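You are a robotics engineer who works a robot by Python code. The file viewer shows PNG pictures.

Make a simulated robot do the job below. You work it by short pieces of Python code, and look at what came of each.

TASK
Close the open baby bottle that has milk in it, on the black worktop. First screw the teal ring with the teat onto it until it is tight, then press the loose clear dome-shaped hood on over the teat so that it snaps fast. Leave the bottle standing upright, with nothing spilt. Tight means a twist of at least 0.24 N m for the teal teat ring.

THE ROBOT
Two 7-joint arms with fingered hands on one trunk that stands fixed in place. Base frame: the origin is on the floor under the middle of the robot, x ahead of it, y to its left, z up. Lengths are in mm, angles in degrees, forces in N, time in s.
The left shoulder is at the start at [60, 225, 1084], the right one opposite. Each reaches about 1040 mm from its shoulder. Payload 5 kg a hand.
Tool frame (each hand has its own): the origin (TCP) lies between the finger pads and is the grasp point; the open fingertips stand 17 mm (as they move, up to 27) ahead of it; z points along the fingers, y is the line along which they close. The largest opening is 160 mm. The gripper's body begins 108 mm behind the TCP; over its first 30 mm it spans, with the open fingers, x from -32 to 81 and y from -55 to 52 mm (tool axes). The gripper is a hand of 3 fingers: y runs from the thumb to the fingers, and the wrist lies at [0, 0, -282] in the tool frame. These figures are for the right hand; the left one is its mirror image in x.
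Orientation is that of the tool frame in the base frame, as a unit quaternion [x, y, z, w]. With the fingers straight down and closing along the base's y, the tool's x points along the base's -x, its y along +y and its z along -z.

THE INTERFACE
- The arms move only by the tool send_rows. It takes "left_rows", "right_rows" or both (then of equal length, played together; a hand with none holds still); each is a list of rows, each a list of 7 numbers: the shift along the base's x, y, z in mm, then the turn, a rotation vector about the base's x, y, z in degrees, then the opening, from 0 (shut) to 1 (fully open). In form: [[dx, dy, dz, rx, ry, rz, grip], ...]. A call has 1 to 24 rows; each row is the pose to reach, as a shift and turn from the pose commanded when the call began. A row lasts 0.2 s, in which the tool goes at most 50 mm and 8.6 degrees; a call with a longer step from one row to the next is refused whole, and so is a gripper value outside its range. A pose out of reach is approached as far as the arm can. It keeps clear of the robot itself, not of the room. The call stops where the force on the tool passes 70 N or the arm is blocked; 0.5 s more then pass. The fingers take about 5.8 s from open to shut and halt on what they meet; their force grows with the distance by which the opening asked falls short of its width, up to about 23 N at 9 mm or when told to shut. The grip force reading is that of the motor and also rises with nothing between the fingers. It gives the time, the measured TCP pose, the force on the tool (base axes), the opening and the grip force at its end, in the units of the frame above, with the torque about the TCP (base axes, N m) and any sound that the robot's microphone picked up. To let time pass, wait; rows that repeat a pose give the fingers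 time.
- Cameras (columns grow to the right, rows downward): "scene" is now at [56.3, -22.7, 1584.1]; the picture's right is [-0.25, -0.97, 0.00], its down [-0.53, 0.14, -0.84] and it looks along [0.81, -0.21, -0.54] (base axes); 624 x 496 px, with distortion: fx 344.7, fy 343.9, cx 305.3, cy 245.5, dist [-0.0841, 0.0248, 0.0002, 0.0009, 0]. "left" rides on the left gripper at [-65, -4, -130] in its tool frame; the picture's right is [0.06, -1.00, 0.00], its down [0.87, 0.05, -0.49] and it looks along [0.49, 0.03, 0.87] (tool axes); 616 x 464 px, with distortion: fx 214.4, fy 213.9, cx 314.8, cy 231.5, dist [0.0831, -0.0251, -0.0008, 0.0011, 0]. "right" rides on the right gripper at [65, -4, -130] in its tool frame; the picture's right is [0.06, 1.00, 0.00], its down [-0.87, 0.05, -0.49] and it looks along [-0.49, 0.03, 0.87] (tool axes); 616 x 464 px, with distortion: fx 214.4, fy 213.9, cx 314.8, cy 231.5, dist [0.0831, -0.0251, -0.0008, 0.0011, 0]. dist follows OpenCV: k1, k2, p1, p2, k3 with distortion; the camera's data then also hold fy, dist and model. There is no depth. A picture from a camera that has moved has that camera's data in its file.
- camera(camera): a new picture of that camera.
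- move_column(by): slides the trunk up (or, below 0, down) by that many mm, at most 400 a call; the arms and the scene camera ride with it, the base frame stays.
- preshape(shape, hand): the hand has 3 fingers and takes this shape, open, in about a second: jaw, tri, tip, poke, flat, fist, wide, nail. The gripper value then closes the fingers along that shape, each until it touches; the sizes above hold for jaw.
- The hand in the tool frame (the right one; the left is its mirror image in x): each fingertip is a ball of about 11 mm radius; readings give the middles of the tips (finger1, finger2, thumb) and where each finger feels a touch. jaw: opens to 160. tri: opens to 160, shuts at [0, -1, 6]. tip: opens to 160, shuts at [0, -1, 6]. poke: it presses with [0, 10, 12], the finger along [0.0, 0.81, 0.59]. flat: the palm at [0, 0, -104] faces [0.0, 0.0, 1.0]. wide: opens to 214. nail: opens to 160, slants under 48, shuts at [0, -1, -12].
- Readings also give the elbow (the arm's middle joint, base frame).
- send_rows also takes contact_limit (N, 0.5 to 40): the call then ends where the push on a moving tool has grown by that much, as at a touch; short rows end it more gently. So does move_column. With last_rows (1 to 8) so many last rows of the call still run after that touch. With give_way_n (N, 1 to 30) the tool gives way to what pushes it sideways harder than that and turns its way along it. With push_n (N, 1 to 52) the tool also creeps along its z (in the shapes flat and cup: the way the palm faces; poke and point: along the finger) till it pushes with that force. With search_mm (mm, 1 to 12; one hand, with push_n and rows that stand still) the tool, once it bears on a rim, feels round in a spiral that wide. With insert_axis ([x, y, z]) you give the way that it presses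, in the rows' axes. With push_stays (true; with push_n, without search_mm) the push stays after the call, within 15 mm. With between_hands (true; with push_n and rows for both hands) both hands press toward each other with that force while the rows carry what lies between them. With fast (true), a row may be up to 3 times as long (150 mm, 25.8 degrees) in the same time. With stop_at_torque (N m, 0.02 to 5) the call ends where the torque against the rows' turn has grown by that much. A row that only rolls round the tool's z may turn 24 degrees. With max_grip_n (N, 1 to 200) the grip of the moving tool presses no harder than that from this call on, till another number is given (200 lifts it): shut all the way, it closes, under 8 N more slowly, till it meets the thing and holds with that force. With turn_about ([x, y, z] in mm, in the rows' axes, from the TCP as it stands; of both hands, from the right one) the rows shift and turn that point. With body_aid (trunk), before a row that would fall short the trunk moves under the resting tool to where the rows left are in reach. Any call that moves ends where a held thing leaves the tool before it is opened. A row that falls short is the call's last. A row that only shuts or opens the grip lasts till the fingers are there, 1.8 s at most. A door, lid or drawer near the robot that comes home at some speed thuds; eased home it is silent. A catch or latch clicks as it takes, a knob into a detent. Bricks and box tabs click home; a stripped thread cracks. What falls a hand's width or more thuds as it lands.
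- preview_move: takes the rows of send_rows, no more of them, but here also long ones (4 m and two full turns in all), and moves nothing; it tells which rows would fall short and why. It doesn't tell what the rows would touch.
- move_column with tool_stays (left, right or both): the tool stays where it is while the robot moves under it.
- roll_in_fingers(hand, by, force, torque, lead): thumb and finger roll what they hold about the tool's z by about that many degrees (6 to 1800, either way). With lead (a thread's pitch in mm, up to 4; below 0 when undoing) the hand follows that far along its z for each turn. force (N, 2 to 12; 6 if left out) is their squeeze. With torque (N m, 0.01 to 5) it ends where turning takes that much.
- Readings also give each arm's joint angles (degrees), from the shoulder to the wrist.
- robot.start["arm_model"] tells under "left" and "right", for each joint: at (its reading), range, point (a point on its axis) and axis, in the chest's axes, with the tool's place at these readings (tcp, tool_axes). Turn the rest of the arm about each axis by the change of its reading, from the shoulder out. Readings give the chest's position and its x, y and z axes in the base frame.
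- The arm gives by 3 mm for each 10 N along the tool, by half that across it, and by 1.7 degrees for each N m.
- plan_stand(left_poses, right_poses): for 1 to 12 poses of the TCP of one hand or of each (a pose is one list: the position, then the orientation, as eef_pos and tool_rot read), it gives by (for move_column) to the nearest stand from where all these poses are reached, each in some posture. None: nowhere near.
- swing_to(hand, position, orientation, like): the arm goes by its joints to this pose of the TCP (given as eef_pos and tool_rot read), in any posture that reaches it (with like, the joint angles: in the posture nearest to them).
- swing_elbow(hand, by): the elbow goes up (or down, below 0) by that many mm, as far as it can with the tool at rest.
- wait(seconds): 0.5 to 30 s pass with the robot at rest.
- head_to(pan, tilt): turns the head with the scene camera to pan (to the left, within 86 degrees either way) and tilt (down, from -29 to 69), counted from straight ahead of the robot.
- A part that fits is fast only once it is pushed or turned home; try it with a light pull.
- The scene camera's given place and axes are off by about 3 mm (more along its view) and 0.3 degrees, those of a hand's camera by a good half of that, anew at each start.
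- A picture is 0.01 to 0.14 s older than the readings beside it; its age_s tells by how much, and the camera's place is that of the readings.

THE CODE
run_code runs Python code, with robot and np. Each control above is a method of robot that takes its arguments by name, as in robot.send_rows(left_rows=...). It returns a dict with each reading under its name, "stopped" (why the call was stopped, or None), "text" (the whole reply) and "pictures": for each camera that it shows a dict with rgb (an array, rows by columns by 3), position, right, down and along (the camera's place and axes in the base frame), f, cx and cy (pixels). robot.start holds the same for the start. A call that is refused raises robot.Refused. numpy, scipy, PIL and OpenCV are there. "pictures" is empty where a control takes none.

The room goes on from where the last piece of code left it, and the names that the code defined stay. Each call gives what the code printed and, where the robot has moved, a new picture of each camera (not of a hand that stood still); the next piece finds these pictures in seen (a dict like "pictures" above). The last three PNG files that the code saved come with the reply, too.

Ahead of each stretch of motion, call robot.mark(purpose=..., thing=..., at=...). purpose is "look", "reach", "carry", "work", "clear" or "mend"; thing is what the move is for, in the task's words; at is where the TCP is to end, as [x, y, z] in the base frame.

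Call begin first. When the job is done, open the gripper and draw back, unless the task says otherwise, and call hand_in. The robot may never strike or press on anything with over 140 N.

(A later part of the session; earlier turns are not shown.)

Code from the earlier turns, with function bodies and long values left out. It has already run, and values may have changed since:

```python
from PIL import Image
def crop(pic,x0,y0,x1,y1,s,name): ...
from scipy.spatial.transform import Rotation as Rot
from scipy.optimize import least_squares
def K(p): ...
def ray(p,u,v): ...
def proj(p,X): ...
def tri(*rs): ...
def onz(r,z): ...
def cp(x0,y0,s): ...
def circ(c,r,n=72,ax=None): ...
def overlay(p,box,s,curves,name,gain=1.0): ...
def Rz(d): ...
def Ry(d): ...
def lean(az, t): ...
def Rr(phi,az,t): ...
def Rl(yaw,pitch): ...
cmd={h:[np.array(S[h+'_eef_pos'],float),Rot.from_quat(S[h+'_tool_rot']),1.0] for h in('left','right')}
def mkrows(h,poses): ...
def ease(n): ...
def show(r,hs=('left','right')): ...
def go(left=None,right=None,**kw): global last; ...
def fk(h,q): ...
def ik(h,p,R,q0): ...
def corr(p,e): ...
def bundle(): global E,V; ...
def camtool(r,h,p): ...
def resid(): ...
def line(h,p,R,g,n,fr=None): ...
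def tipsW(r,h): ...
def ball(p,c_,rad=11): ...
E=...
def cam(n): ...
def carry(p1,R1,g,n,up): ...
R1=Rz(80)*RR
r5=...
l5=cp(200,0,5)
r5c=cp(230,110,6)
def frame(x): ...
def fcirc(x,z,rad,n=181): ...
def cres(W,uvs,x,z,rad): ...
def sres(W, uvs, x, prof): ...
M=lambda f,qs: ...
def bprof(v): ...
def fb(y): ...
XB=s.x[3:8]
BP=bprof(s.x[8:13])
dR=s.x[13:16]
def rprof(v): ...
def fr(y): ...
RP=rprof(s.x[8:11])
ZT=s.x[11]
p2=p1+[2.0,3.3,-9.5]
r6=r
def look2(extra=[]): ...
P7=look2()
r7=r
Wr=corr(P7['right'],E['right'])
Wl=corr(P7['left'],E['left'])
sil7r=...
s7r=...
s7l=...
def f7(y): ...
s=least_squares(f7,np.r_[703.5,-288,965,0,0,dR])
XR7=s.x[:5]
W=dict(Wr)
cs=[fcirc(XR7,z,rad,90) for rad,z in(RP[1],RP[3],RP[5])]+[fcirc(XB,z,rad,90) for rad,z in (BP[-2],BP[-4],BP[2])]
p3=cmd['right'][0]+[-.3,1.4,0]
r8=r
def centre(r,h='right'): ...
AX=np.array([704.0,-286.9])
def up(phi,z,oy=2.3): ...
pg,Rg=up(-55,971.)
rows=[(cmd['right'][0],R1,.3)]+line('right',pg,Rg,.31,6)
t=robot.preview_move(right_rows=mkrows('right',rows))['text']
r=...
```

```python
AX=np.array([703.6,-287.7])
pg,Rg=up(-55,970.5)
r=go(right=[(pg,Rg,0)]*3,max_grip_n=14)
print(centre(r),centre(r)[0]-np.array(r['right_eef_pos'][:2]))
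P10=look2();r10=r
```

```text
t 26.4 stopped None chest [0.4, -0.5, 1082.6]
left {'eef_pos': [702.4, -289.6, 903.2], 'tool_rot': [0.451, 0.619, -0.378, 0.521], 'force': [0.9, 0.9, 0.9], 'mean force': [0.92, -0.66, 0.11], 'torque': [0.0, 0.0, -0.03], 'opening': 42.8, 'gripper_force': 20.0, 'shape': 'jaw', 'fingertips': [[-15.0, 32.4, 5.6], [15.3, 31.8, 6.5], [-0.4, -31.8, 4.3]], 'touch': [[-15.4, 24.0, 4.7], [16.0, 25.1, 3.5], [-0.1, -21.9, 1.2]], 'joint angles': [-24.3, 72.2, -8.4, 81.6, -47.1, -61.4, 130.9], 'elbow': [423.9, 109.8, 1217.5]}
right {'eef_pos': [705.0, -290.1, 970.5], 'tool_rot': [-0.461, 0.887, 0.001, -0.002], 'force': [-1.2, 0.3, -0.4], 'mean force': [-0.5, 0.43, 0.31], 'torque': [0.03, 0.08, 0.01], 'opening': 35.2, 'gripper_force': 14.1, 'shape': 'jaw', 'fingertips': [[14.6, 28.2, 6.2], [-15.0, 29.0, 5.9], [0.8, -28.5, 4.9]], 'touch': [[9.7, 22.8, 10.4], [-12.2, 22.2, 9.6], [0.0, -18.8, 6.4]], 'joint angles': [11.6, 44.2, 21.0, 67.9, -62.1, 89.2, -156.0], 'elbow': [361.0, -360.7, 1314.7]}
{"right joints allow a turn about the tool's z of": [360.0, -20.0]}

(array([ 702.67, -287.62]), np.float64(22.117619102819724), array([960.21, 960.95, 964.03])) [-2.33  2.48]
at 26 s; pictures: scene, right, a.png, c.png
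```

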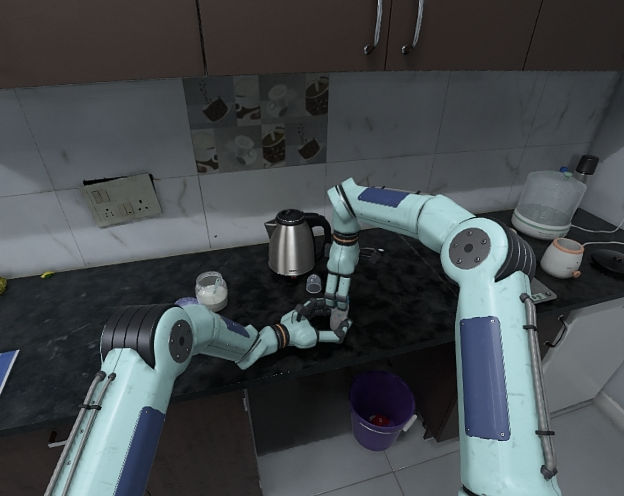

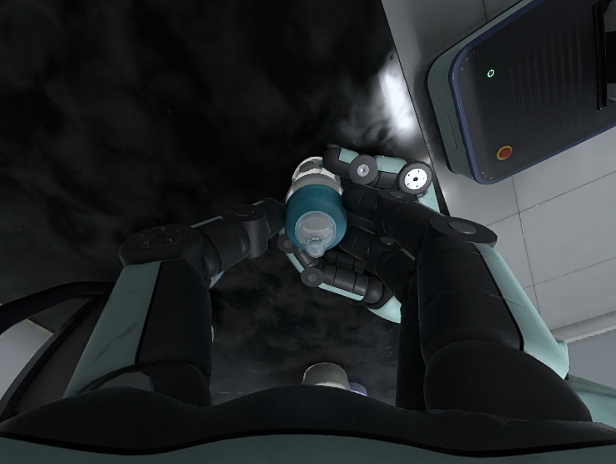

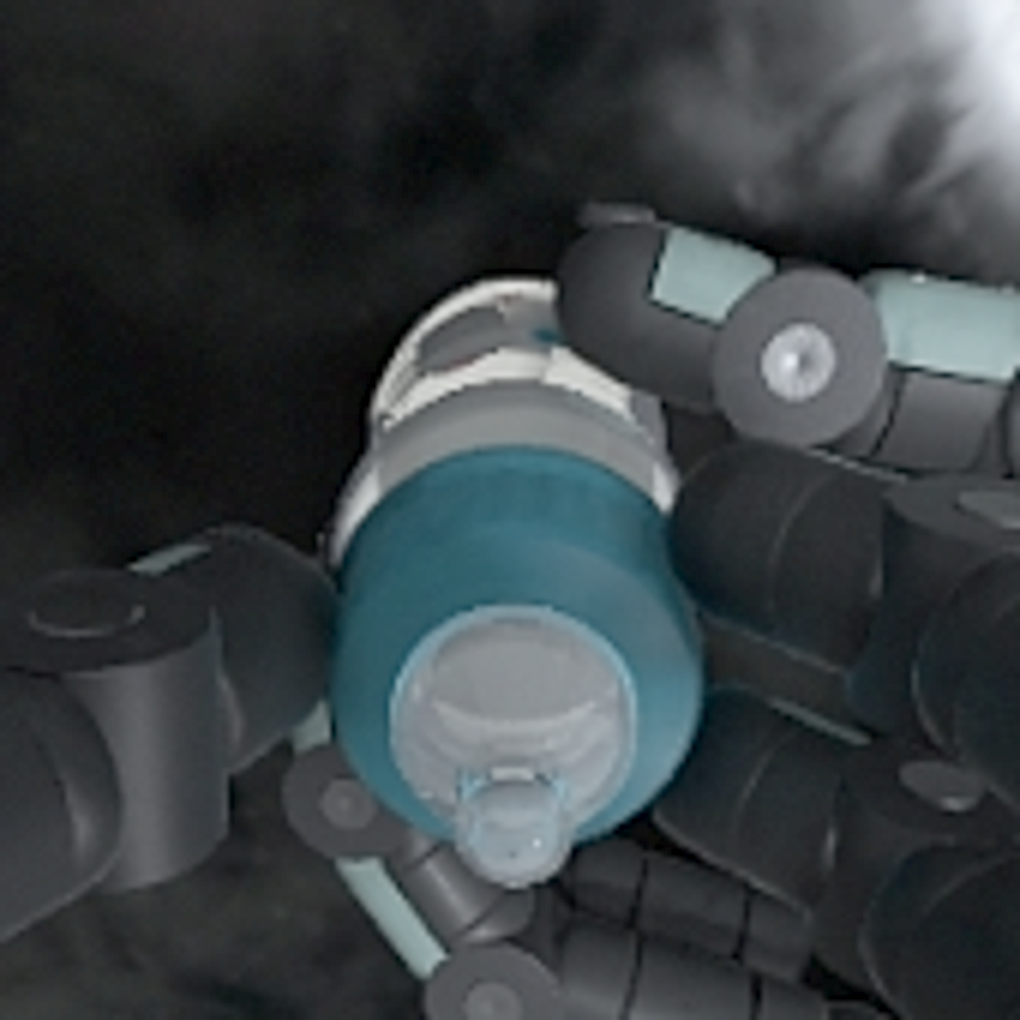

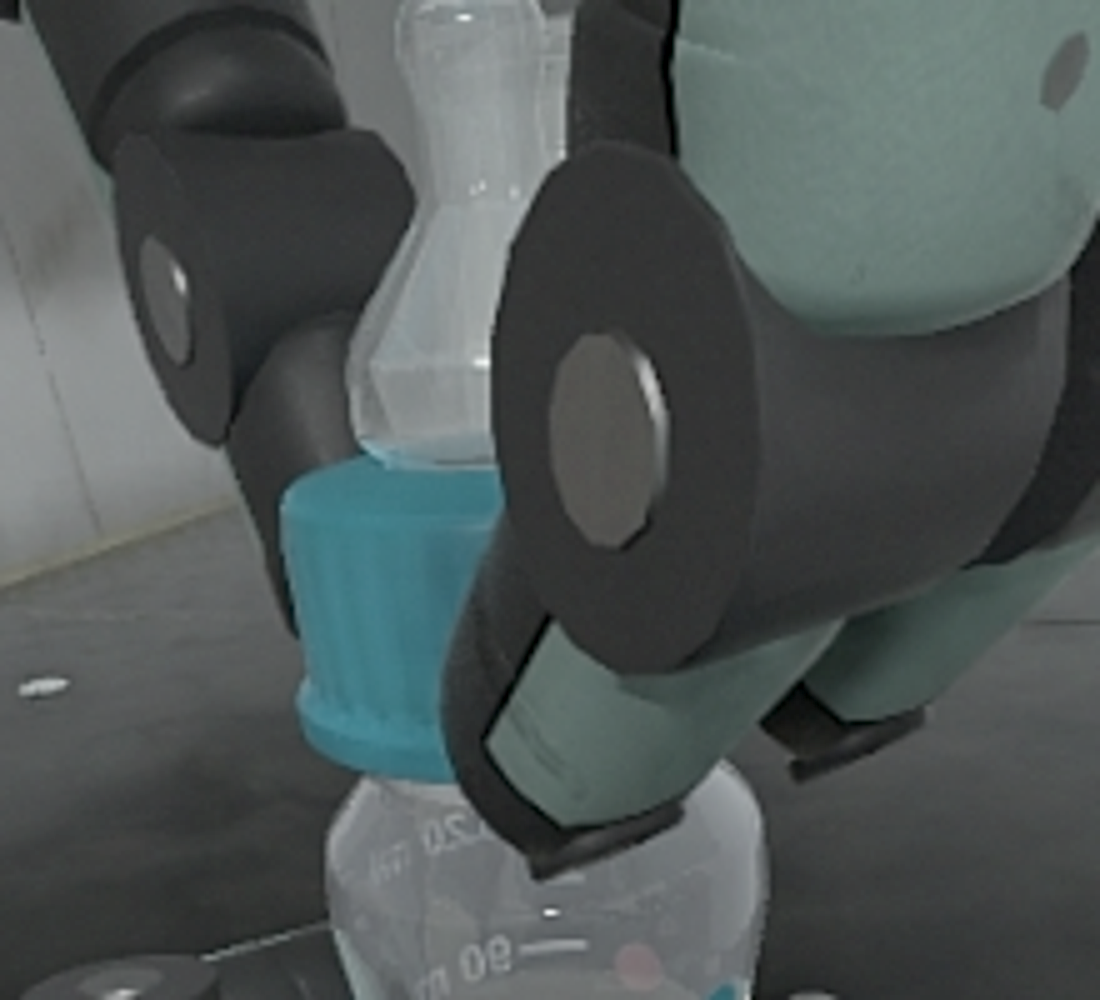

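```python
OC=np.array([-.4,2.8,0])
def screw(angs,**kw):
    p0,R0,_=cmd['right'];c0=p0+R0.apply(OC)
    return go(right=[(c0-(Rz(-t)*R0).apply(OC),Rz(-t)*R0,0) for t in angs],**kw)
def phi(r):
    y=Rot.from_quat(r['right_tool_rot']).apply([0,1,0]);return np.degrees(np.arctan2(y[0],y[1]))
robot.mark(purpose='work',thing='teal ring with the teat',at=[703.5,-287.7,967])
r=screw(np.cumsum([4]+[8]*23),push_n=3,stop_at_torque=0.15)
print(phi(r));P11=look2();r11=r
```

```text
t 31.6 stopped None chest [0.4, -0.5, 1082.6]
left {'eef_pos': [701.8, -289.3, 902.9], 'tool_rot': [0.452, 0.618, -0.377, 0.521], 'force': [-1.5, -1.3, 0.8], 'torque': [0.08, -0.02, -0.01], 'opening': 42.7, 'gripper_force': 19.9, 'shape': 'jaw', 'fingertips': [[-15.0, 32.4, 5.6], [15.3, 31.8, 6.5], [-0.4, -31.8, 4.3]], 'touch': [[-15.4, 24.0, 3.9], [14.2, 24.7, 3.9], [-0.6, -22.3, 2.0]], 'joint angles': [-24.3, 72.2, -8.4, 81.6, -47.1, -61.4, 130.8], 'elbow': [423.9, 109.8, 1217.5]}
right {'eef_pos': [702.2, -285.9, 967.8], 'tool_rot': [0.918, 0.396, 0.0, -0.001], 'force': [1.7, 0.6, 1.8], 'torque': [-0.02, -0.01, 0.05], 'opening': 34.7, 'gripper_force': 14.6, 'shape': 'jaw', 'fingertips': [[14.5, 26.3, 5.9], [-14.4, 28.4, 6.2], [0.7, -27.8, 4.0]], 'touch': [[10.1, 20.7, 8.7], [-12.6, 21.1, 8.6], [0.2, -19.3, 6.5]], 'joint angles': [-5.1, 42.6, -9.5, 69.3, -37.7, 81.3, 23.5], 'elbow': [358.7, -298.4, 1346.5]}
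{"right joints allow a turn about the tool's z of": [240.0, -200.0]}

133.33187575096045
at 32 s; pictures: scene, right, a.png, c.png
```

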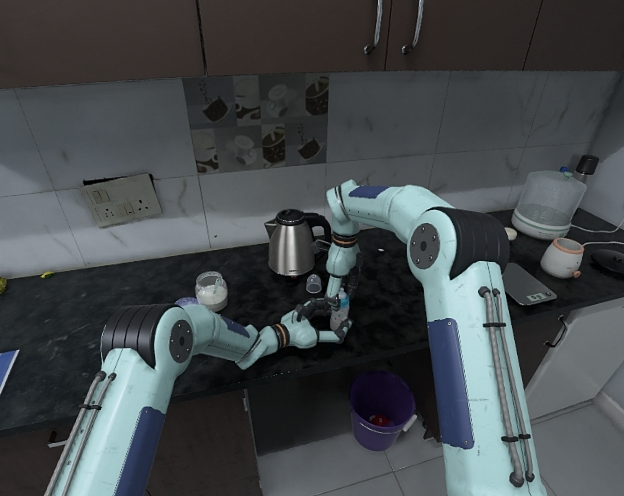

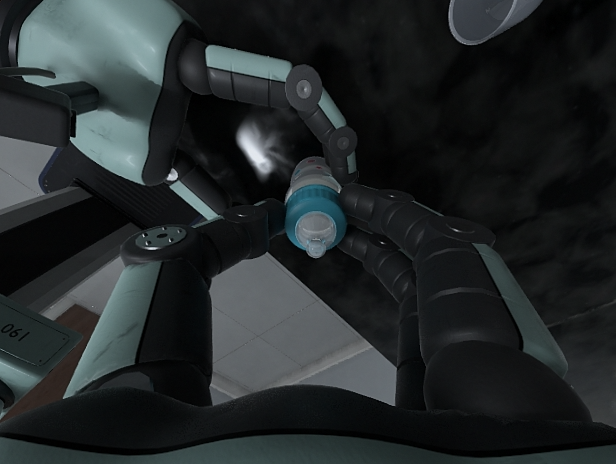

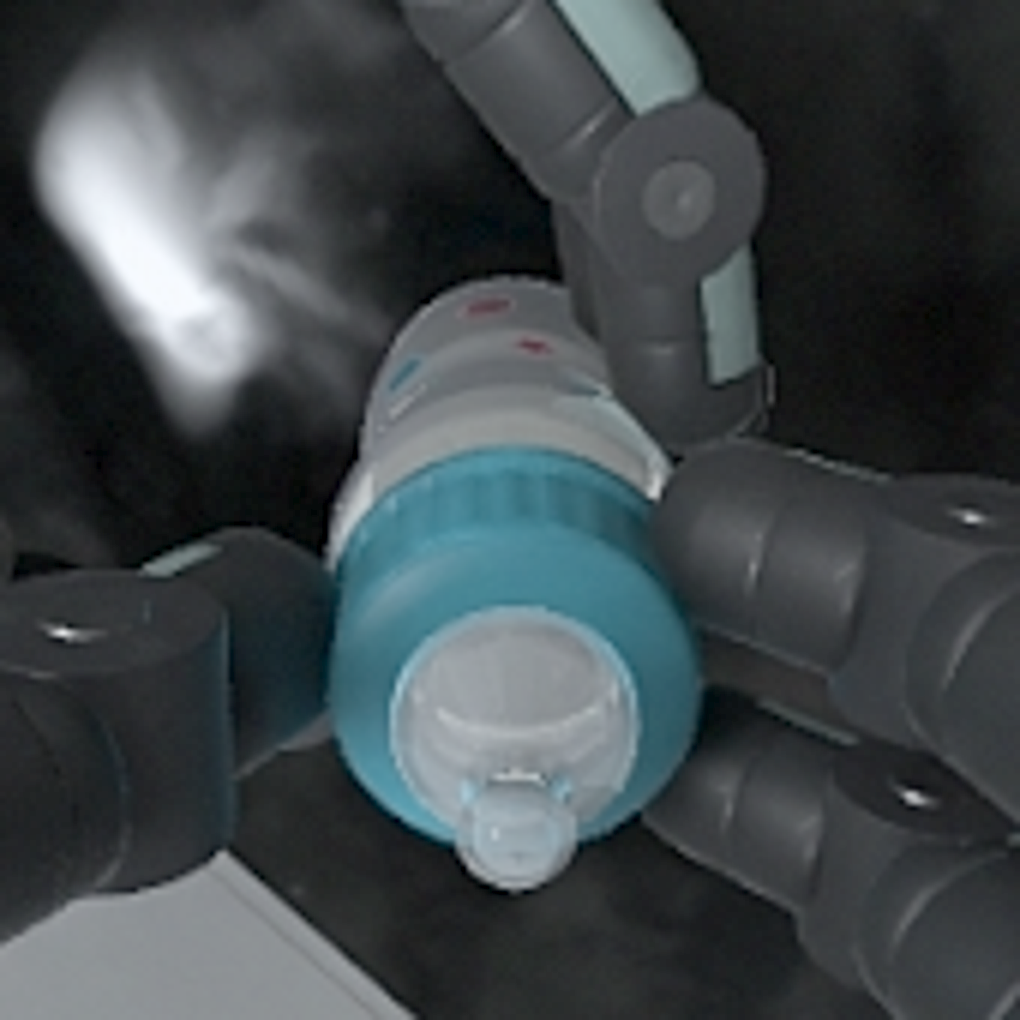

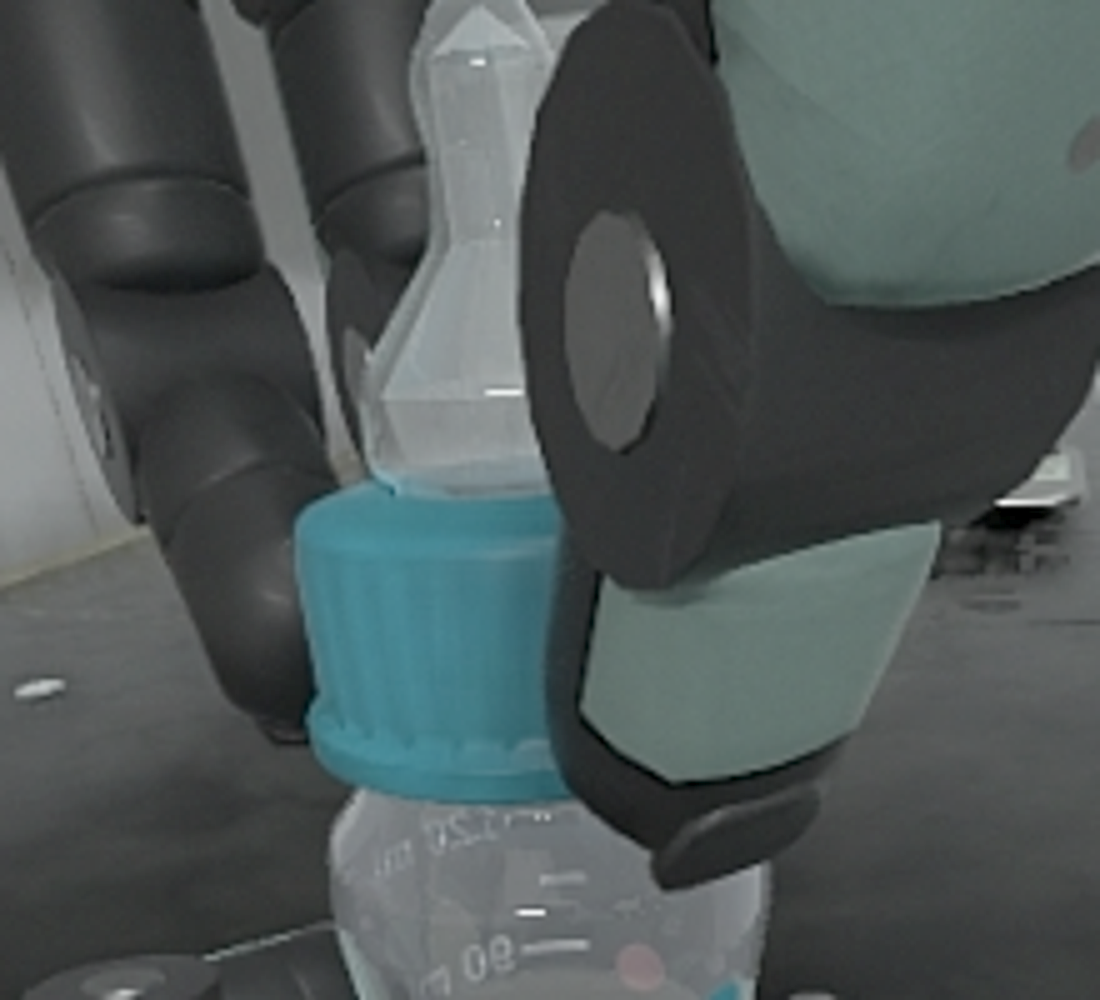

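```python
r=screw(np.cumsum([4]+[6]*23),push_n=3,stop_at_torque=0.15)
print(phi(r));P12=look2();r12=r
```

```text
t 36.8 stopped None chest [0.3, -0.4, 1082.6]
left {'eef_pos': [701.7, -287.0, 902.0], 'tool_rot': [0.452, 0.619, -0.377, 0.52], 'force': [-0.7, 0.8, -0.5], 'torque': [0.02, -0.05, -0.04], 'opening': 42.8, 'gripper_force': 20.1, 'shape': 'jaw', 'fingertips': [[-15.0, 32.4, 5.6], [15.3, 31.8, 6.5], [-0.4, -31.8, 4.3]], 'touch': [[-14.6, 24.3, 3.6], [14.8, 24.8, 3.9], [0.6, -22.4, 2.1]], 'joint angles': [-24.3, 72.2, -8.4, 81.5, -47.2, -61.5, 130.9], 'elbow': [423.9, 109.8, 1217.5]}
right {'eef_pos': [705.4, -287.6, 967.1], 'tool_rot': [-0.675, 0.737, 0.001, -0.003], 'force': [0.1, -0.8, 3.1], 'torque': [0.0, 0.06, 0.02], 'opening': 34.6, 'gripper_force': 14.2, 'shape': 'jaw', 'fingertips': [[14.5, 26.3, 5.9], [-14.4, 28.4, 6.2], [0.7, -27.8, 4.0]], 'touch': [[10.1, 21.3, 8.7], [-12.8, 21.1, 8.3], [0.0, -18.7, 6.2]], 'joint angles': [-21.1, 49.2, -42.2, 67.9, -12.1, 81.7, 149.2], 'elbow': [369.7, -221.5, 1342.9]}
{"right joints allow a turn about the tool's z of": [100.0, -350.0]}

-84.97110196589786
at 37 s; pictures: scene, right, a.png, c.png
```

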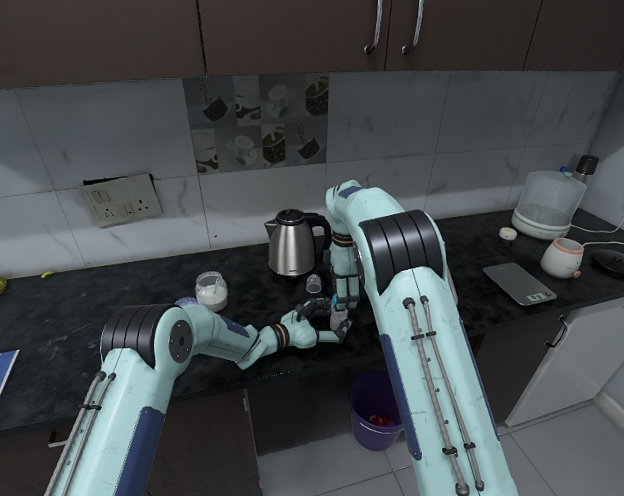

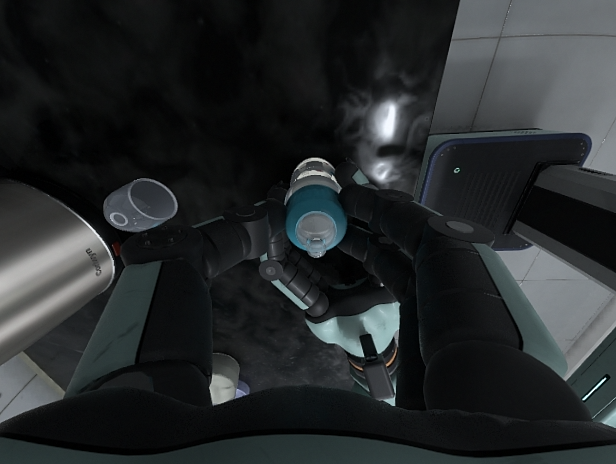

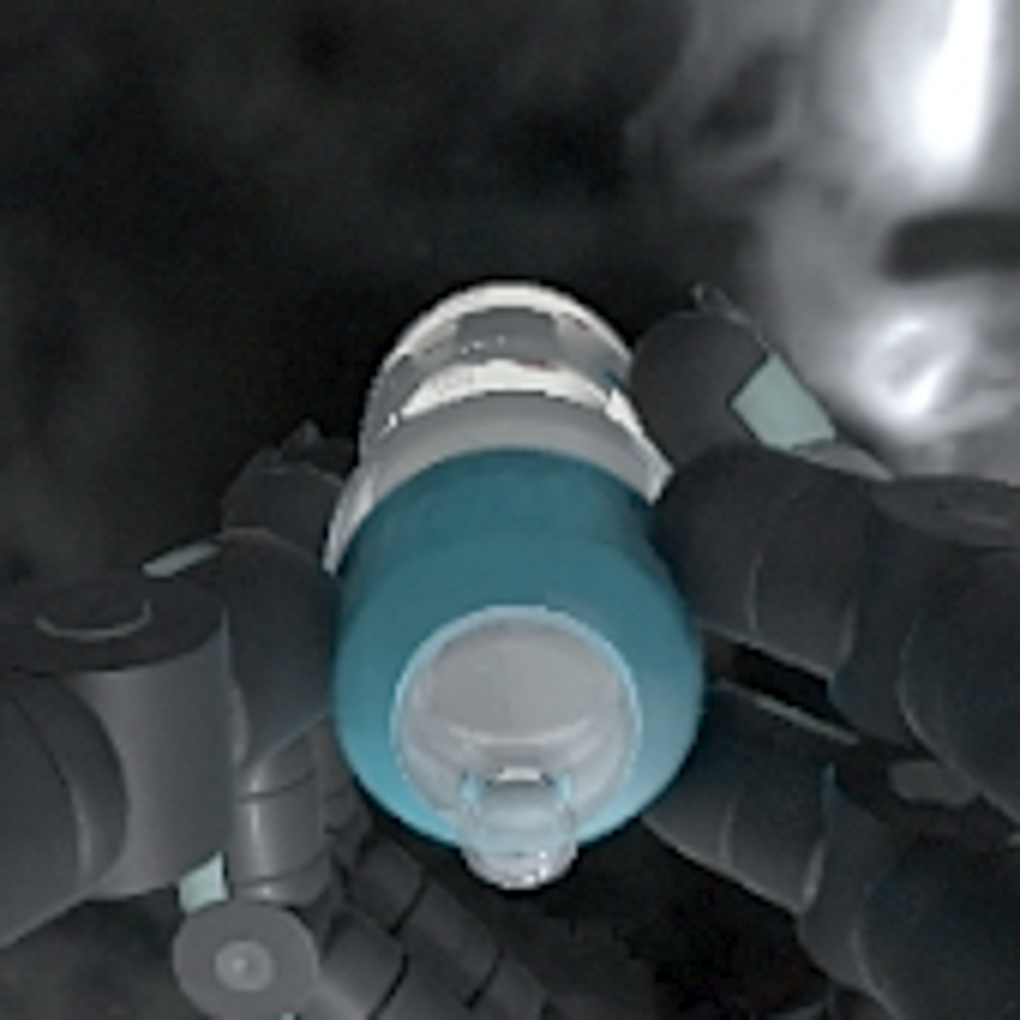

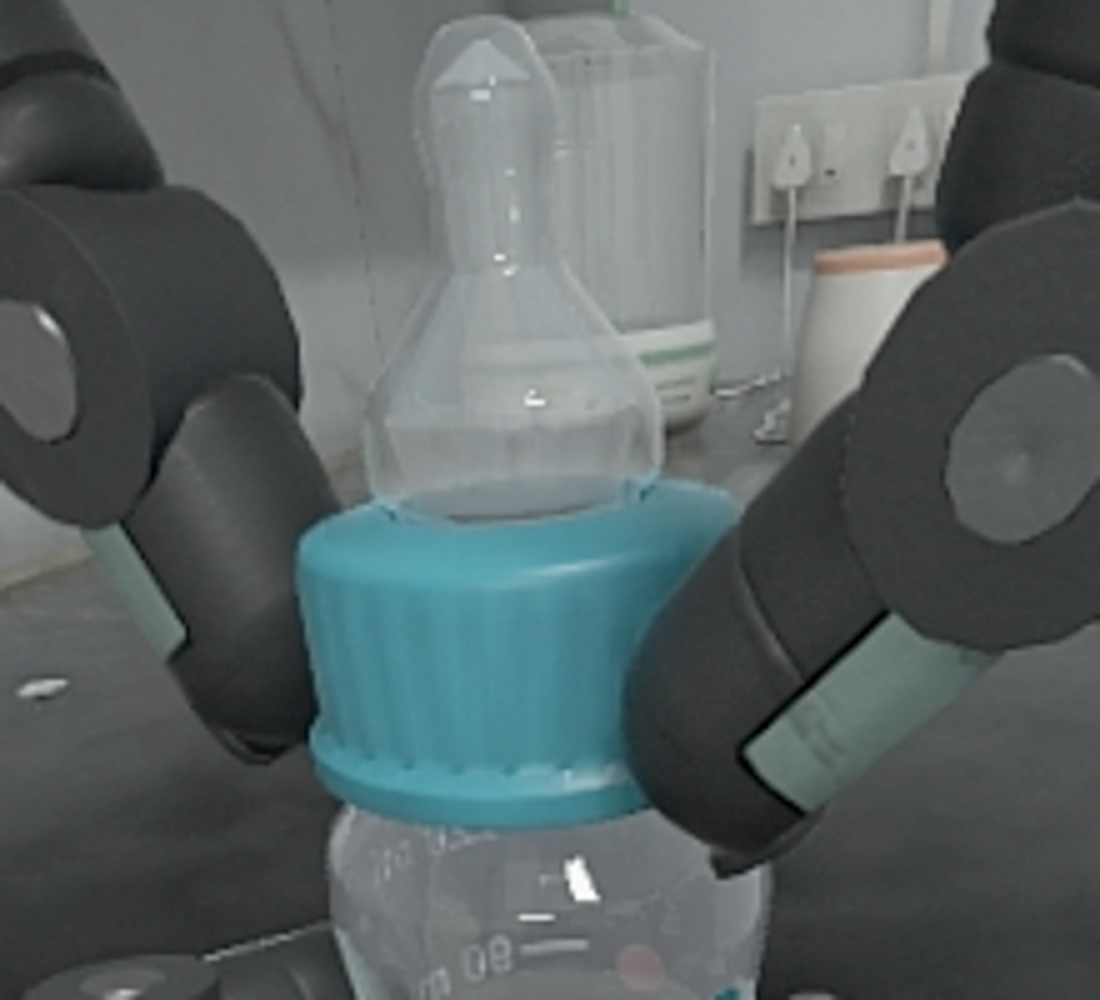

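```python
p0,R0,_=cmd['right'];angs=np.arange(1,19)*4.
t=robot.preview_move(right_rows=mkrows('right',[(p0,Rz(-x)*R0,0) for x in angs]))['text'];print(t)
if t.startswith('every'):
    r=screw(angs,push_n=3,stop_at_torque=0.2)
    print(phi(r));P13=look2();r13=r
```

```text
every row is in reach
right fingertips at the last pose, as now bent (base frame): [[685.0, -267.0, 960.0], [714.0, -258.0, 960.0], [712.0, -316.0, 962.0]]
t 40.0 stopped stopped in row 8 (right hand): the torque grew by the amount asked; the commanded pose is now the measured one chest [0.1, -0.4, 1082.6]
left {'eef_pos': [701.9, -287.4, 902.1], 'tool_rot': [0.454, 0.616, -0.38, 0.52], 'force': [1.6, -0.2, 0.2], 'torque': [-0.01, -0.02, -0.16], 'opening': 42.5, 'gripper_force': 20.1, 'shape': 'jaw', 'fingertips': [[-15.0, 32.4, 5.6], [14.8, 32.4, 6.0], [0.7, -29.0, 3.7]], 'touch': [[-15.6, 23.7, 3.9], [15.0, 25.5, 2.9], [0.6, -20.9, 2.2]], 'joint angles': [-24.1, 72.4, -8.5, 80.8, -48.3, -61.7, 131.9], 'elbow': [421.0, 110.2, 1219.6]}
right {'eef_pos': [702.9, -289.7, 966.9], 'tool_rot': [-0.47, 0.882, 0.002, -0.004], 'force': [-1.2, 0.7, 1.7], 'torque': [0.05, 0.1, 0.15], 'opening': 33.6, 'gripper_force': 14.0, 'shape': 'jaw', 'fingertips': [[15.4, 25.8, 6.1], [-15.3, 29.9, 6.0], [0.0, -26.1, 3.9]], 'touch': [[9.0, 20.4, 7.9], [-13.4, 22.5, 8.4], [-1.7, -17.4, 5.1]], 'joint angles': [-25.1, 52.6, -52.4, 67.8, -3.6, 83.9, 171.5], 'elbow': [376.7, -197.2, 1332.1]}
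{"right joints allow a turn about the tool's z of": [70.0, -360.0], 'stopped in row 8 (right hand)': 'the torque grew by the amount asked; the commanded pose is now the measured one'}

-56.10342276030234
at 40 s; pictures: scene, right, a.png, c.png
```

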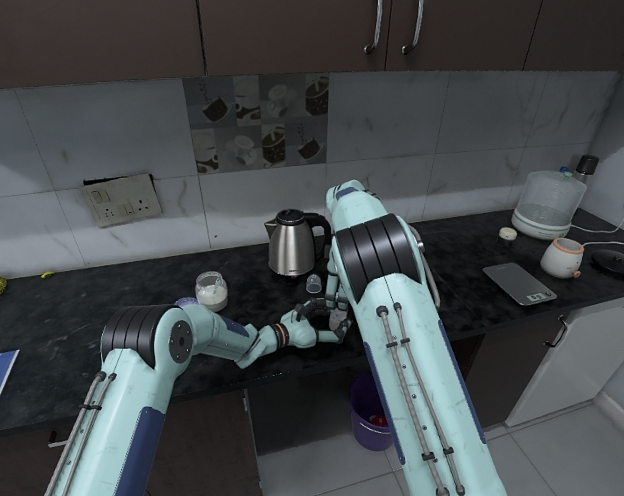

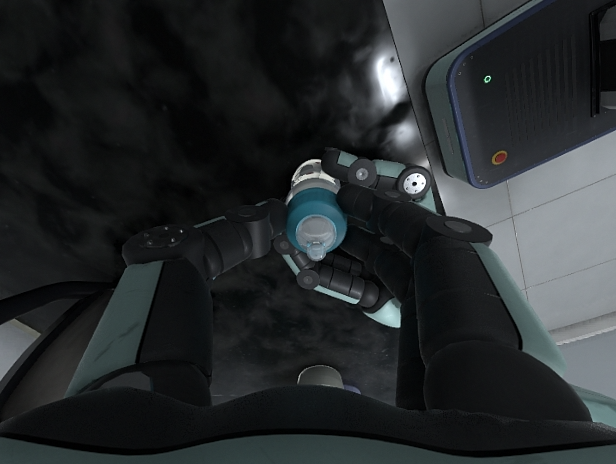

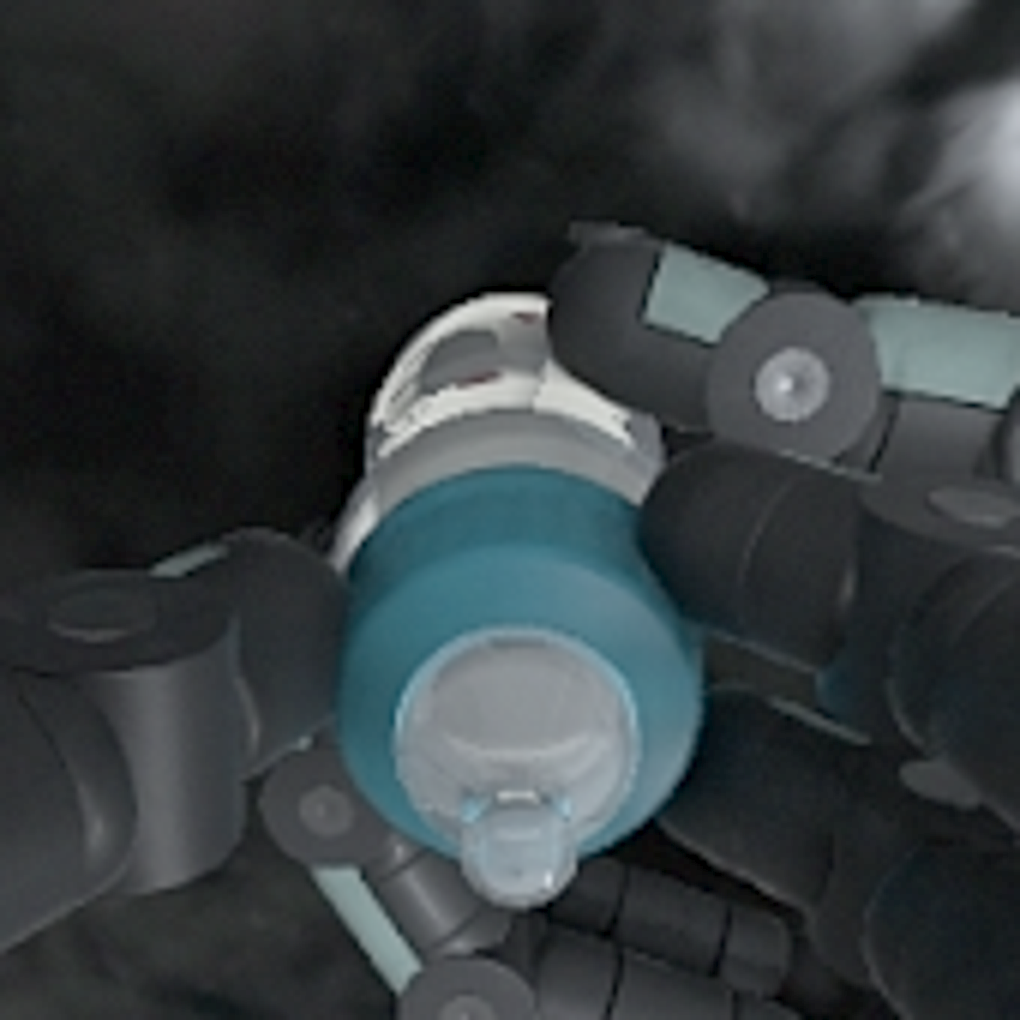

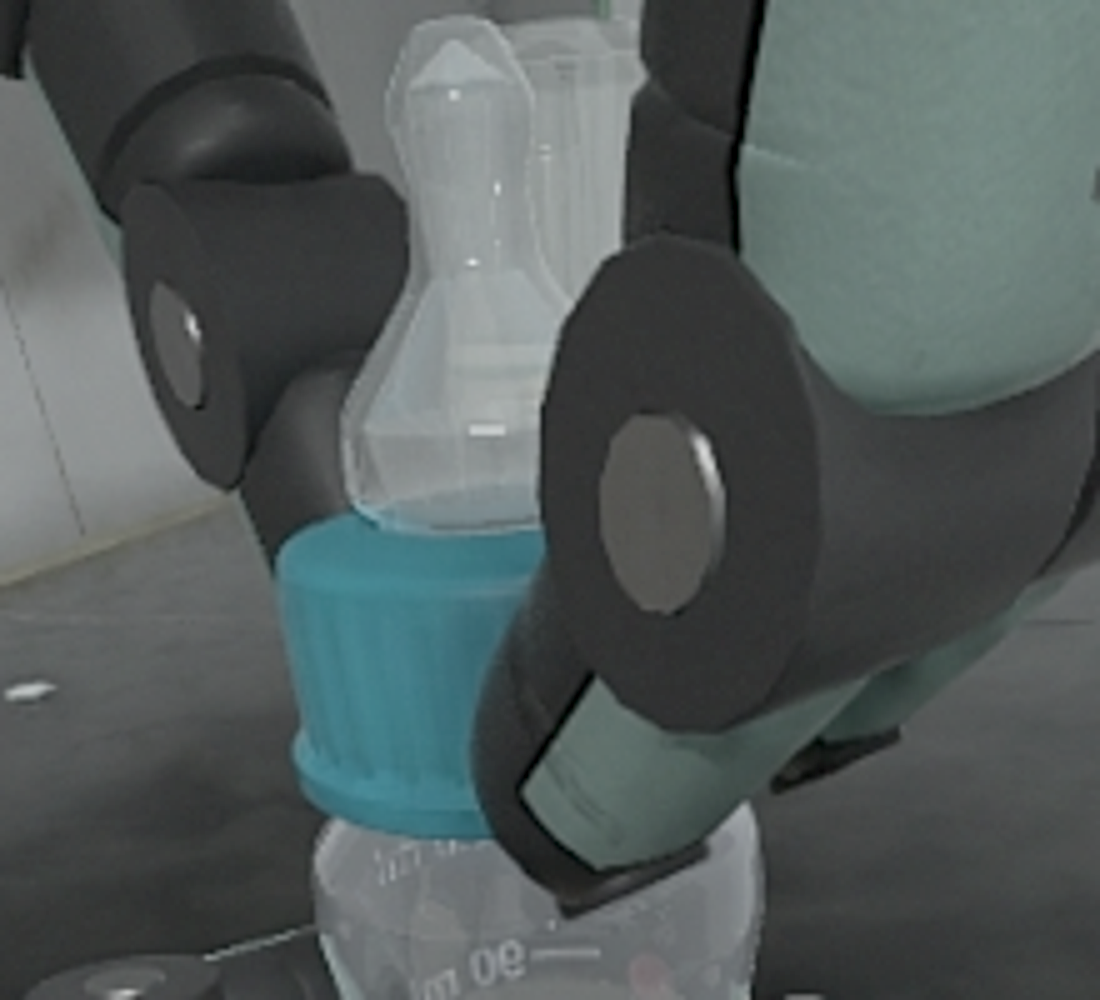

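```python
r=screw(np.arange(1,15)*1.5,stop_at_torque=0.2,max_grip_n=20)
print(phi(r));P14=look2();r14=r
```

```text
t 44.2 stopped stopped in row 10 (right hand): the torque grew by the amount asked; the commanded pose is now the measured one chest [-0.5, -0.6, 1083.8]
left {'eef_pos': [702.4, -290.6, 902.7], 'tool_rot': [0.459, 0.612, -0.383, 0.517], 'force': [1.1, -0.1, 0.2], 'torque': [0.01, -0.03, -0.26], 'opening': 42.0, 'gripper_force': 19.9, 'shape': 'jaw', 'fingertips': [[-15.0, 32.4, 5.6], [14.8, 32.4, 6.0], [0.7, -29.0, 3.7]], 'touch': [[-15.1, 24.0, 2.6], [15.4, 26.4, 3.6], [0.3, -20.3, 3.3]], 'joint angles': [-24.0, 72.7, -8.5, 80.0, -49.4, -62.0, 132.8], 'elbow': [419.8, 107.6, 1214.6]}
right {'eef_pos': [701.9, -288.8, 966.4], 'tool_rot': [-0.372, 0.928, 0.008, -0.003], 'force': [-1.2, 1.5, 0.6], 'torque': [0.14, 0.05, 0.29], 'opening': 32.9, 'gripper_force': 19.7, 'shape': 'jaw', 'fingertips': [[14.8, 24.3, 6.1], [-15.3, 29.4, 6.7], [0.0, -26.1, 3.9]], 'touch': [[9.4, 19.9, 8.1], [-12.7, 23.1, 7.7], [-1.3, -16.7, 4.6]], 'joint angles': [-30.0, 60.2, -69.9, 67.7, 10.6, 90.7, 171.8], 'elbow': [384.9, -155.1, 1309.3]}
{"right joints allow a turn about the tool's z of": [60.0, -360.0], 'stopped in row 10 (right hand)': 'the torque grew by the amount asked; the commanded pose is now the measured one'}

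-43.68814191452893
at 44 s; pictures: scene, right, a.png, c.png
```

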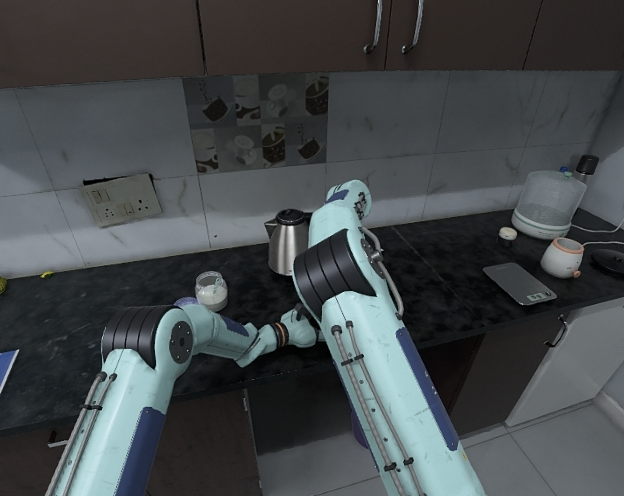

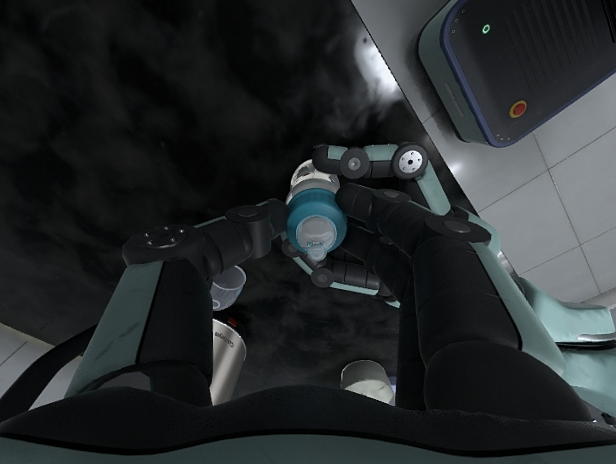

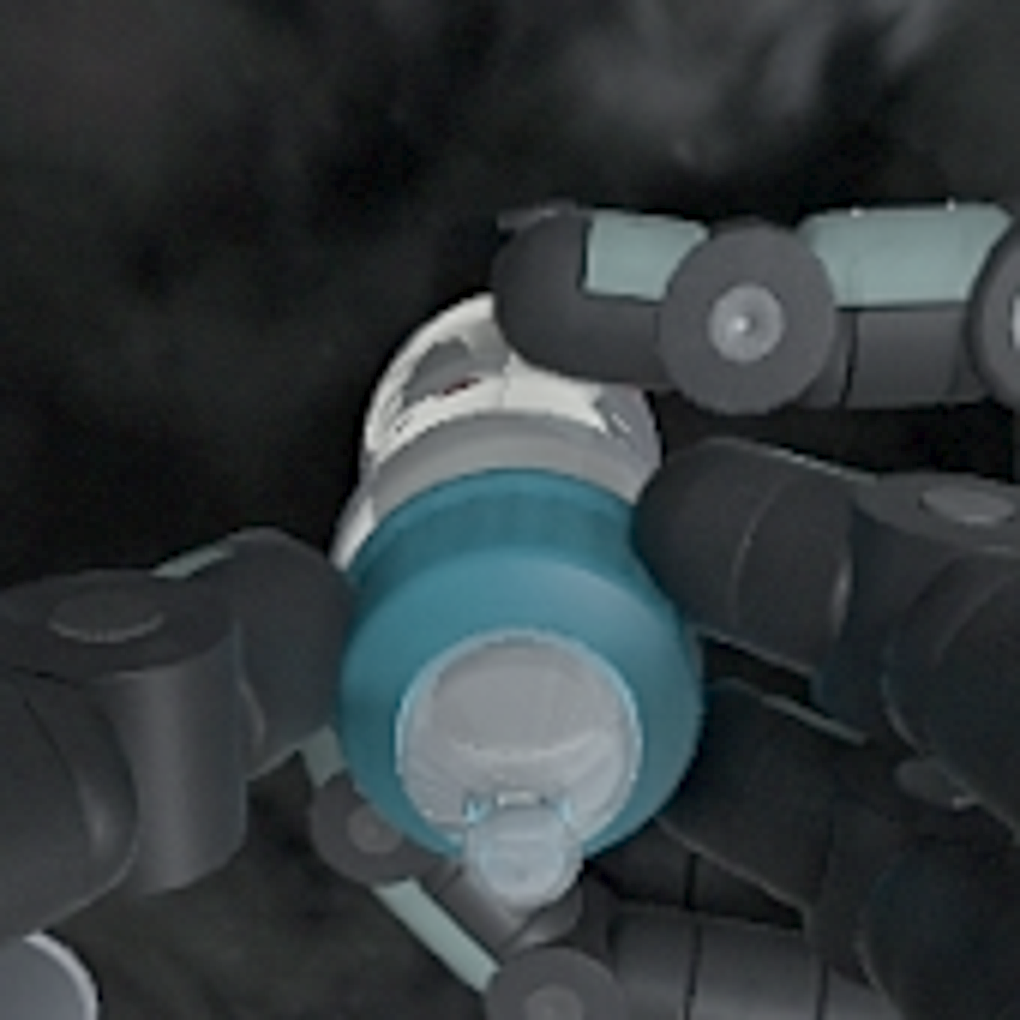

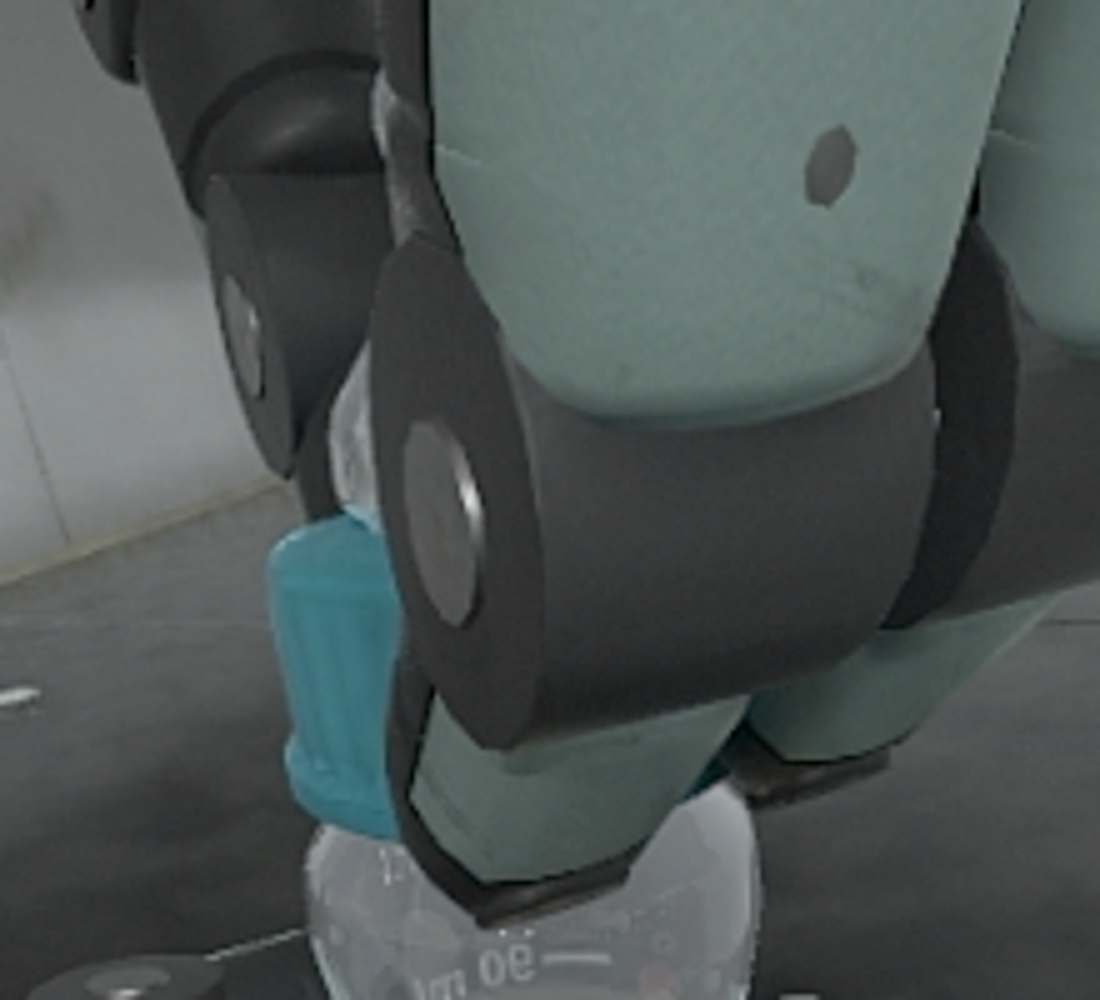

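```python
r=screw([1.5,3,4.5,5.5,6.5],stop_at_torque=0.14)
print(phi(r));r15=r
```

```text
t 45.9 stopped None chest [0.6, 0.3, 1082.4]
left {'eef_pos': [702.5, -290.9, 901.7], 'tool_rot': [0.457, 0.613, -0.383, 0.519], 'force': [2.8, -4.1, 1.7], 'torque': [0.01, 0.04, -0.11], 'opening': 40.0, 'gripper_force': 20.7, 'shape': 'jaw', 'fingertips': [[-15.3, 30.7, 5.9], [14.5, 32.1, 6.2], [-0.2, -27.5, 4.2]], 'touch': [[-15.1, 22.2, 1.6], [15.9, 24.7, 1.3], [0.1, -20.9, -2.5]], 'joint angles': [-24.1, 72.6, -8.5, 80.1, -48.9, -61.7, 132.6], 'elbow': [421.5, 107.1, 1216.4]}
right {'eef_pos': [702.7, -286.6, 967.9], 'tool_rot': [-0.316, 0.949, 0.01, -0.005], 'force': [-3.3, 4.4, 1.7], 'torque': [0.2, 0.14, 0.04], 'opening': 32.9, 'gripper_force': 19.9, 'shape': 'jaw', 'fingertips': [[15.6, 24.9, 6.0], [-15.3, 29.4, 6.7], [0.0, -26.1, 3.9]], 'touch': [[10.1, 19.8, 9.0], [-13.0, 22.8, 9.1], [-1.1, -17.0, 3.8]], 'joint angles': [-31.6, 64.9, -78.4, 67.5, 16.8, 95.8, 172.5], 'elbow': [391.4, -126.5, 1290.1]}
{"right joints allow a turn about the tool's z of": [50.0, -360.0]}

-36.83165986760361
at 46 s; pictures: scene, right
```

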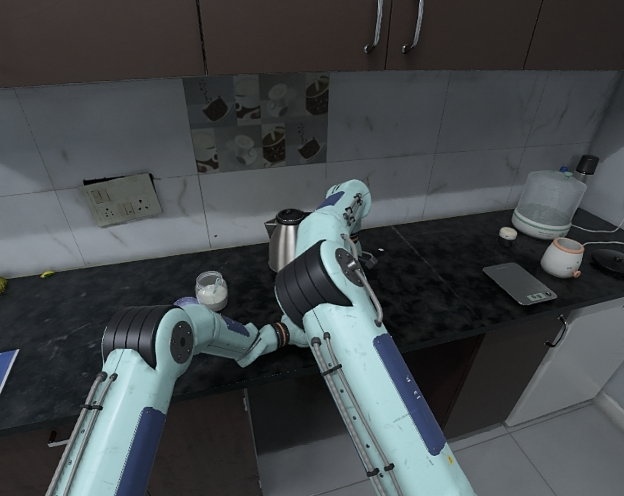

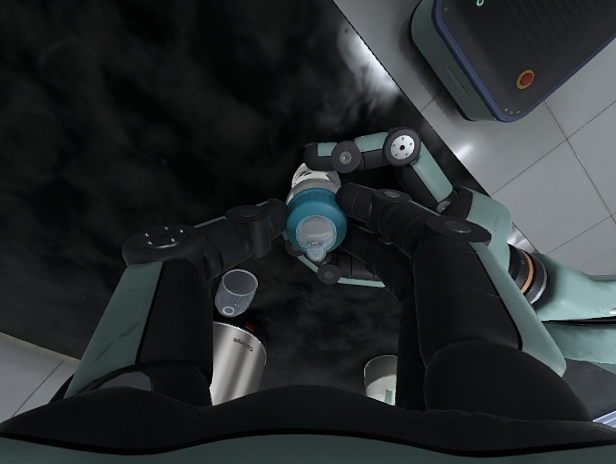

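```python
print(r15['text'])
P15={'left':cam('left'),'right':cam('right')}
ims=[Image.fromarray(p['left']['rgb'][60:300,220:400]).resize((540,720),Image.BICUBIC) for p in (P12,P14,P15)]
o=Image.new('RGB',(1620,720));[o.paste(m,(540*i,0)) for i,m in enumerate(ims)];o.save('a.png')
```

```text
t: 45.9
left_eef_pos: [702.5, -290.9, 901.7]
left_tool_rot: [0.457, 0.613, -0.383, 0.519]
left_force: [2.8, -4.1, 1.7]
left_torque: [0.01, 0.04, -0.11]
left_opening: 40.0
left_gripper_force: 20.7
left_shape: jaw
left_fingertips: [[-15.3, 30.7, 5.9], [14.5, 32.1, 6.2], [-0.2, -27.5, 4.2]]
left_touch: [[-15.1, 22.2, 1.6], [15.9, 24.7, 1.3], [0.1, -20.9, -2.5]]
left_joint angles: [-24.1, 72.6, -8.5, 80.1, -48.9, -61.7, 132.6]
left_elbow: [421.5, 107.1, 1216.4]
right_eef_pos: [702.7, -286.6, 967.9]
right_tool_rot: [-0.316, 0.949, 0.01, -0.005]
right_force: [-3.3, 4.4, 1.7]
right_torque: [0.2, 0.14, 0.04]
right_opening: 32.9
right_gripper_force: 19.9
right_shape: jaw
right_fingertips: [[15.6, 24.9, 6.0], [-15.3, 29.4, 6.7], [0.0, -26.1, 3.9]]
right_touch: [[10.1, 19.8, 9.0], [-13.0, 22.8, 9.1], [-1.1, -17.0, 3.8]]
right_joint angles: [-31.6, 64.9, -78.4, 67.5, 16.8, 95.8, 172.5]
right_elbow: [391.4, -126.5, 1290.1]
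right joints allow a turn about the tool's z of: [50.0, -360.0]
trunk travel left (down, up): [-471.0, 119.0]
chest position: [0.6, 0.3, 1082.4]
chest axes: [[1.0, 0.0, -0.0001], [0.0, 1.0, -0.0002], [0.0001, 0.0002, 1.0]]
head pan, tilt: [-14.7, 32.9]
at 46 s; pictures: a.png
```

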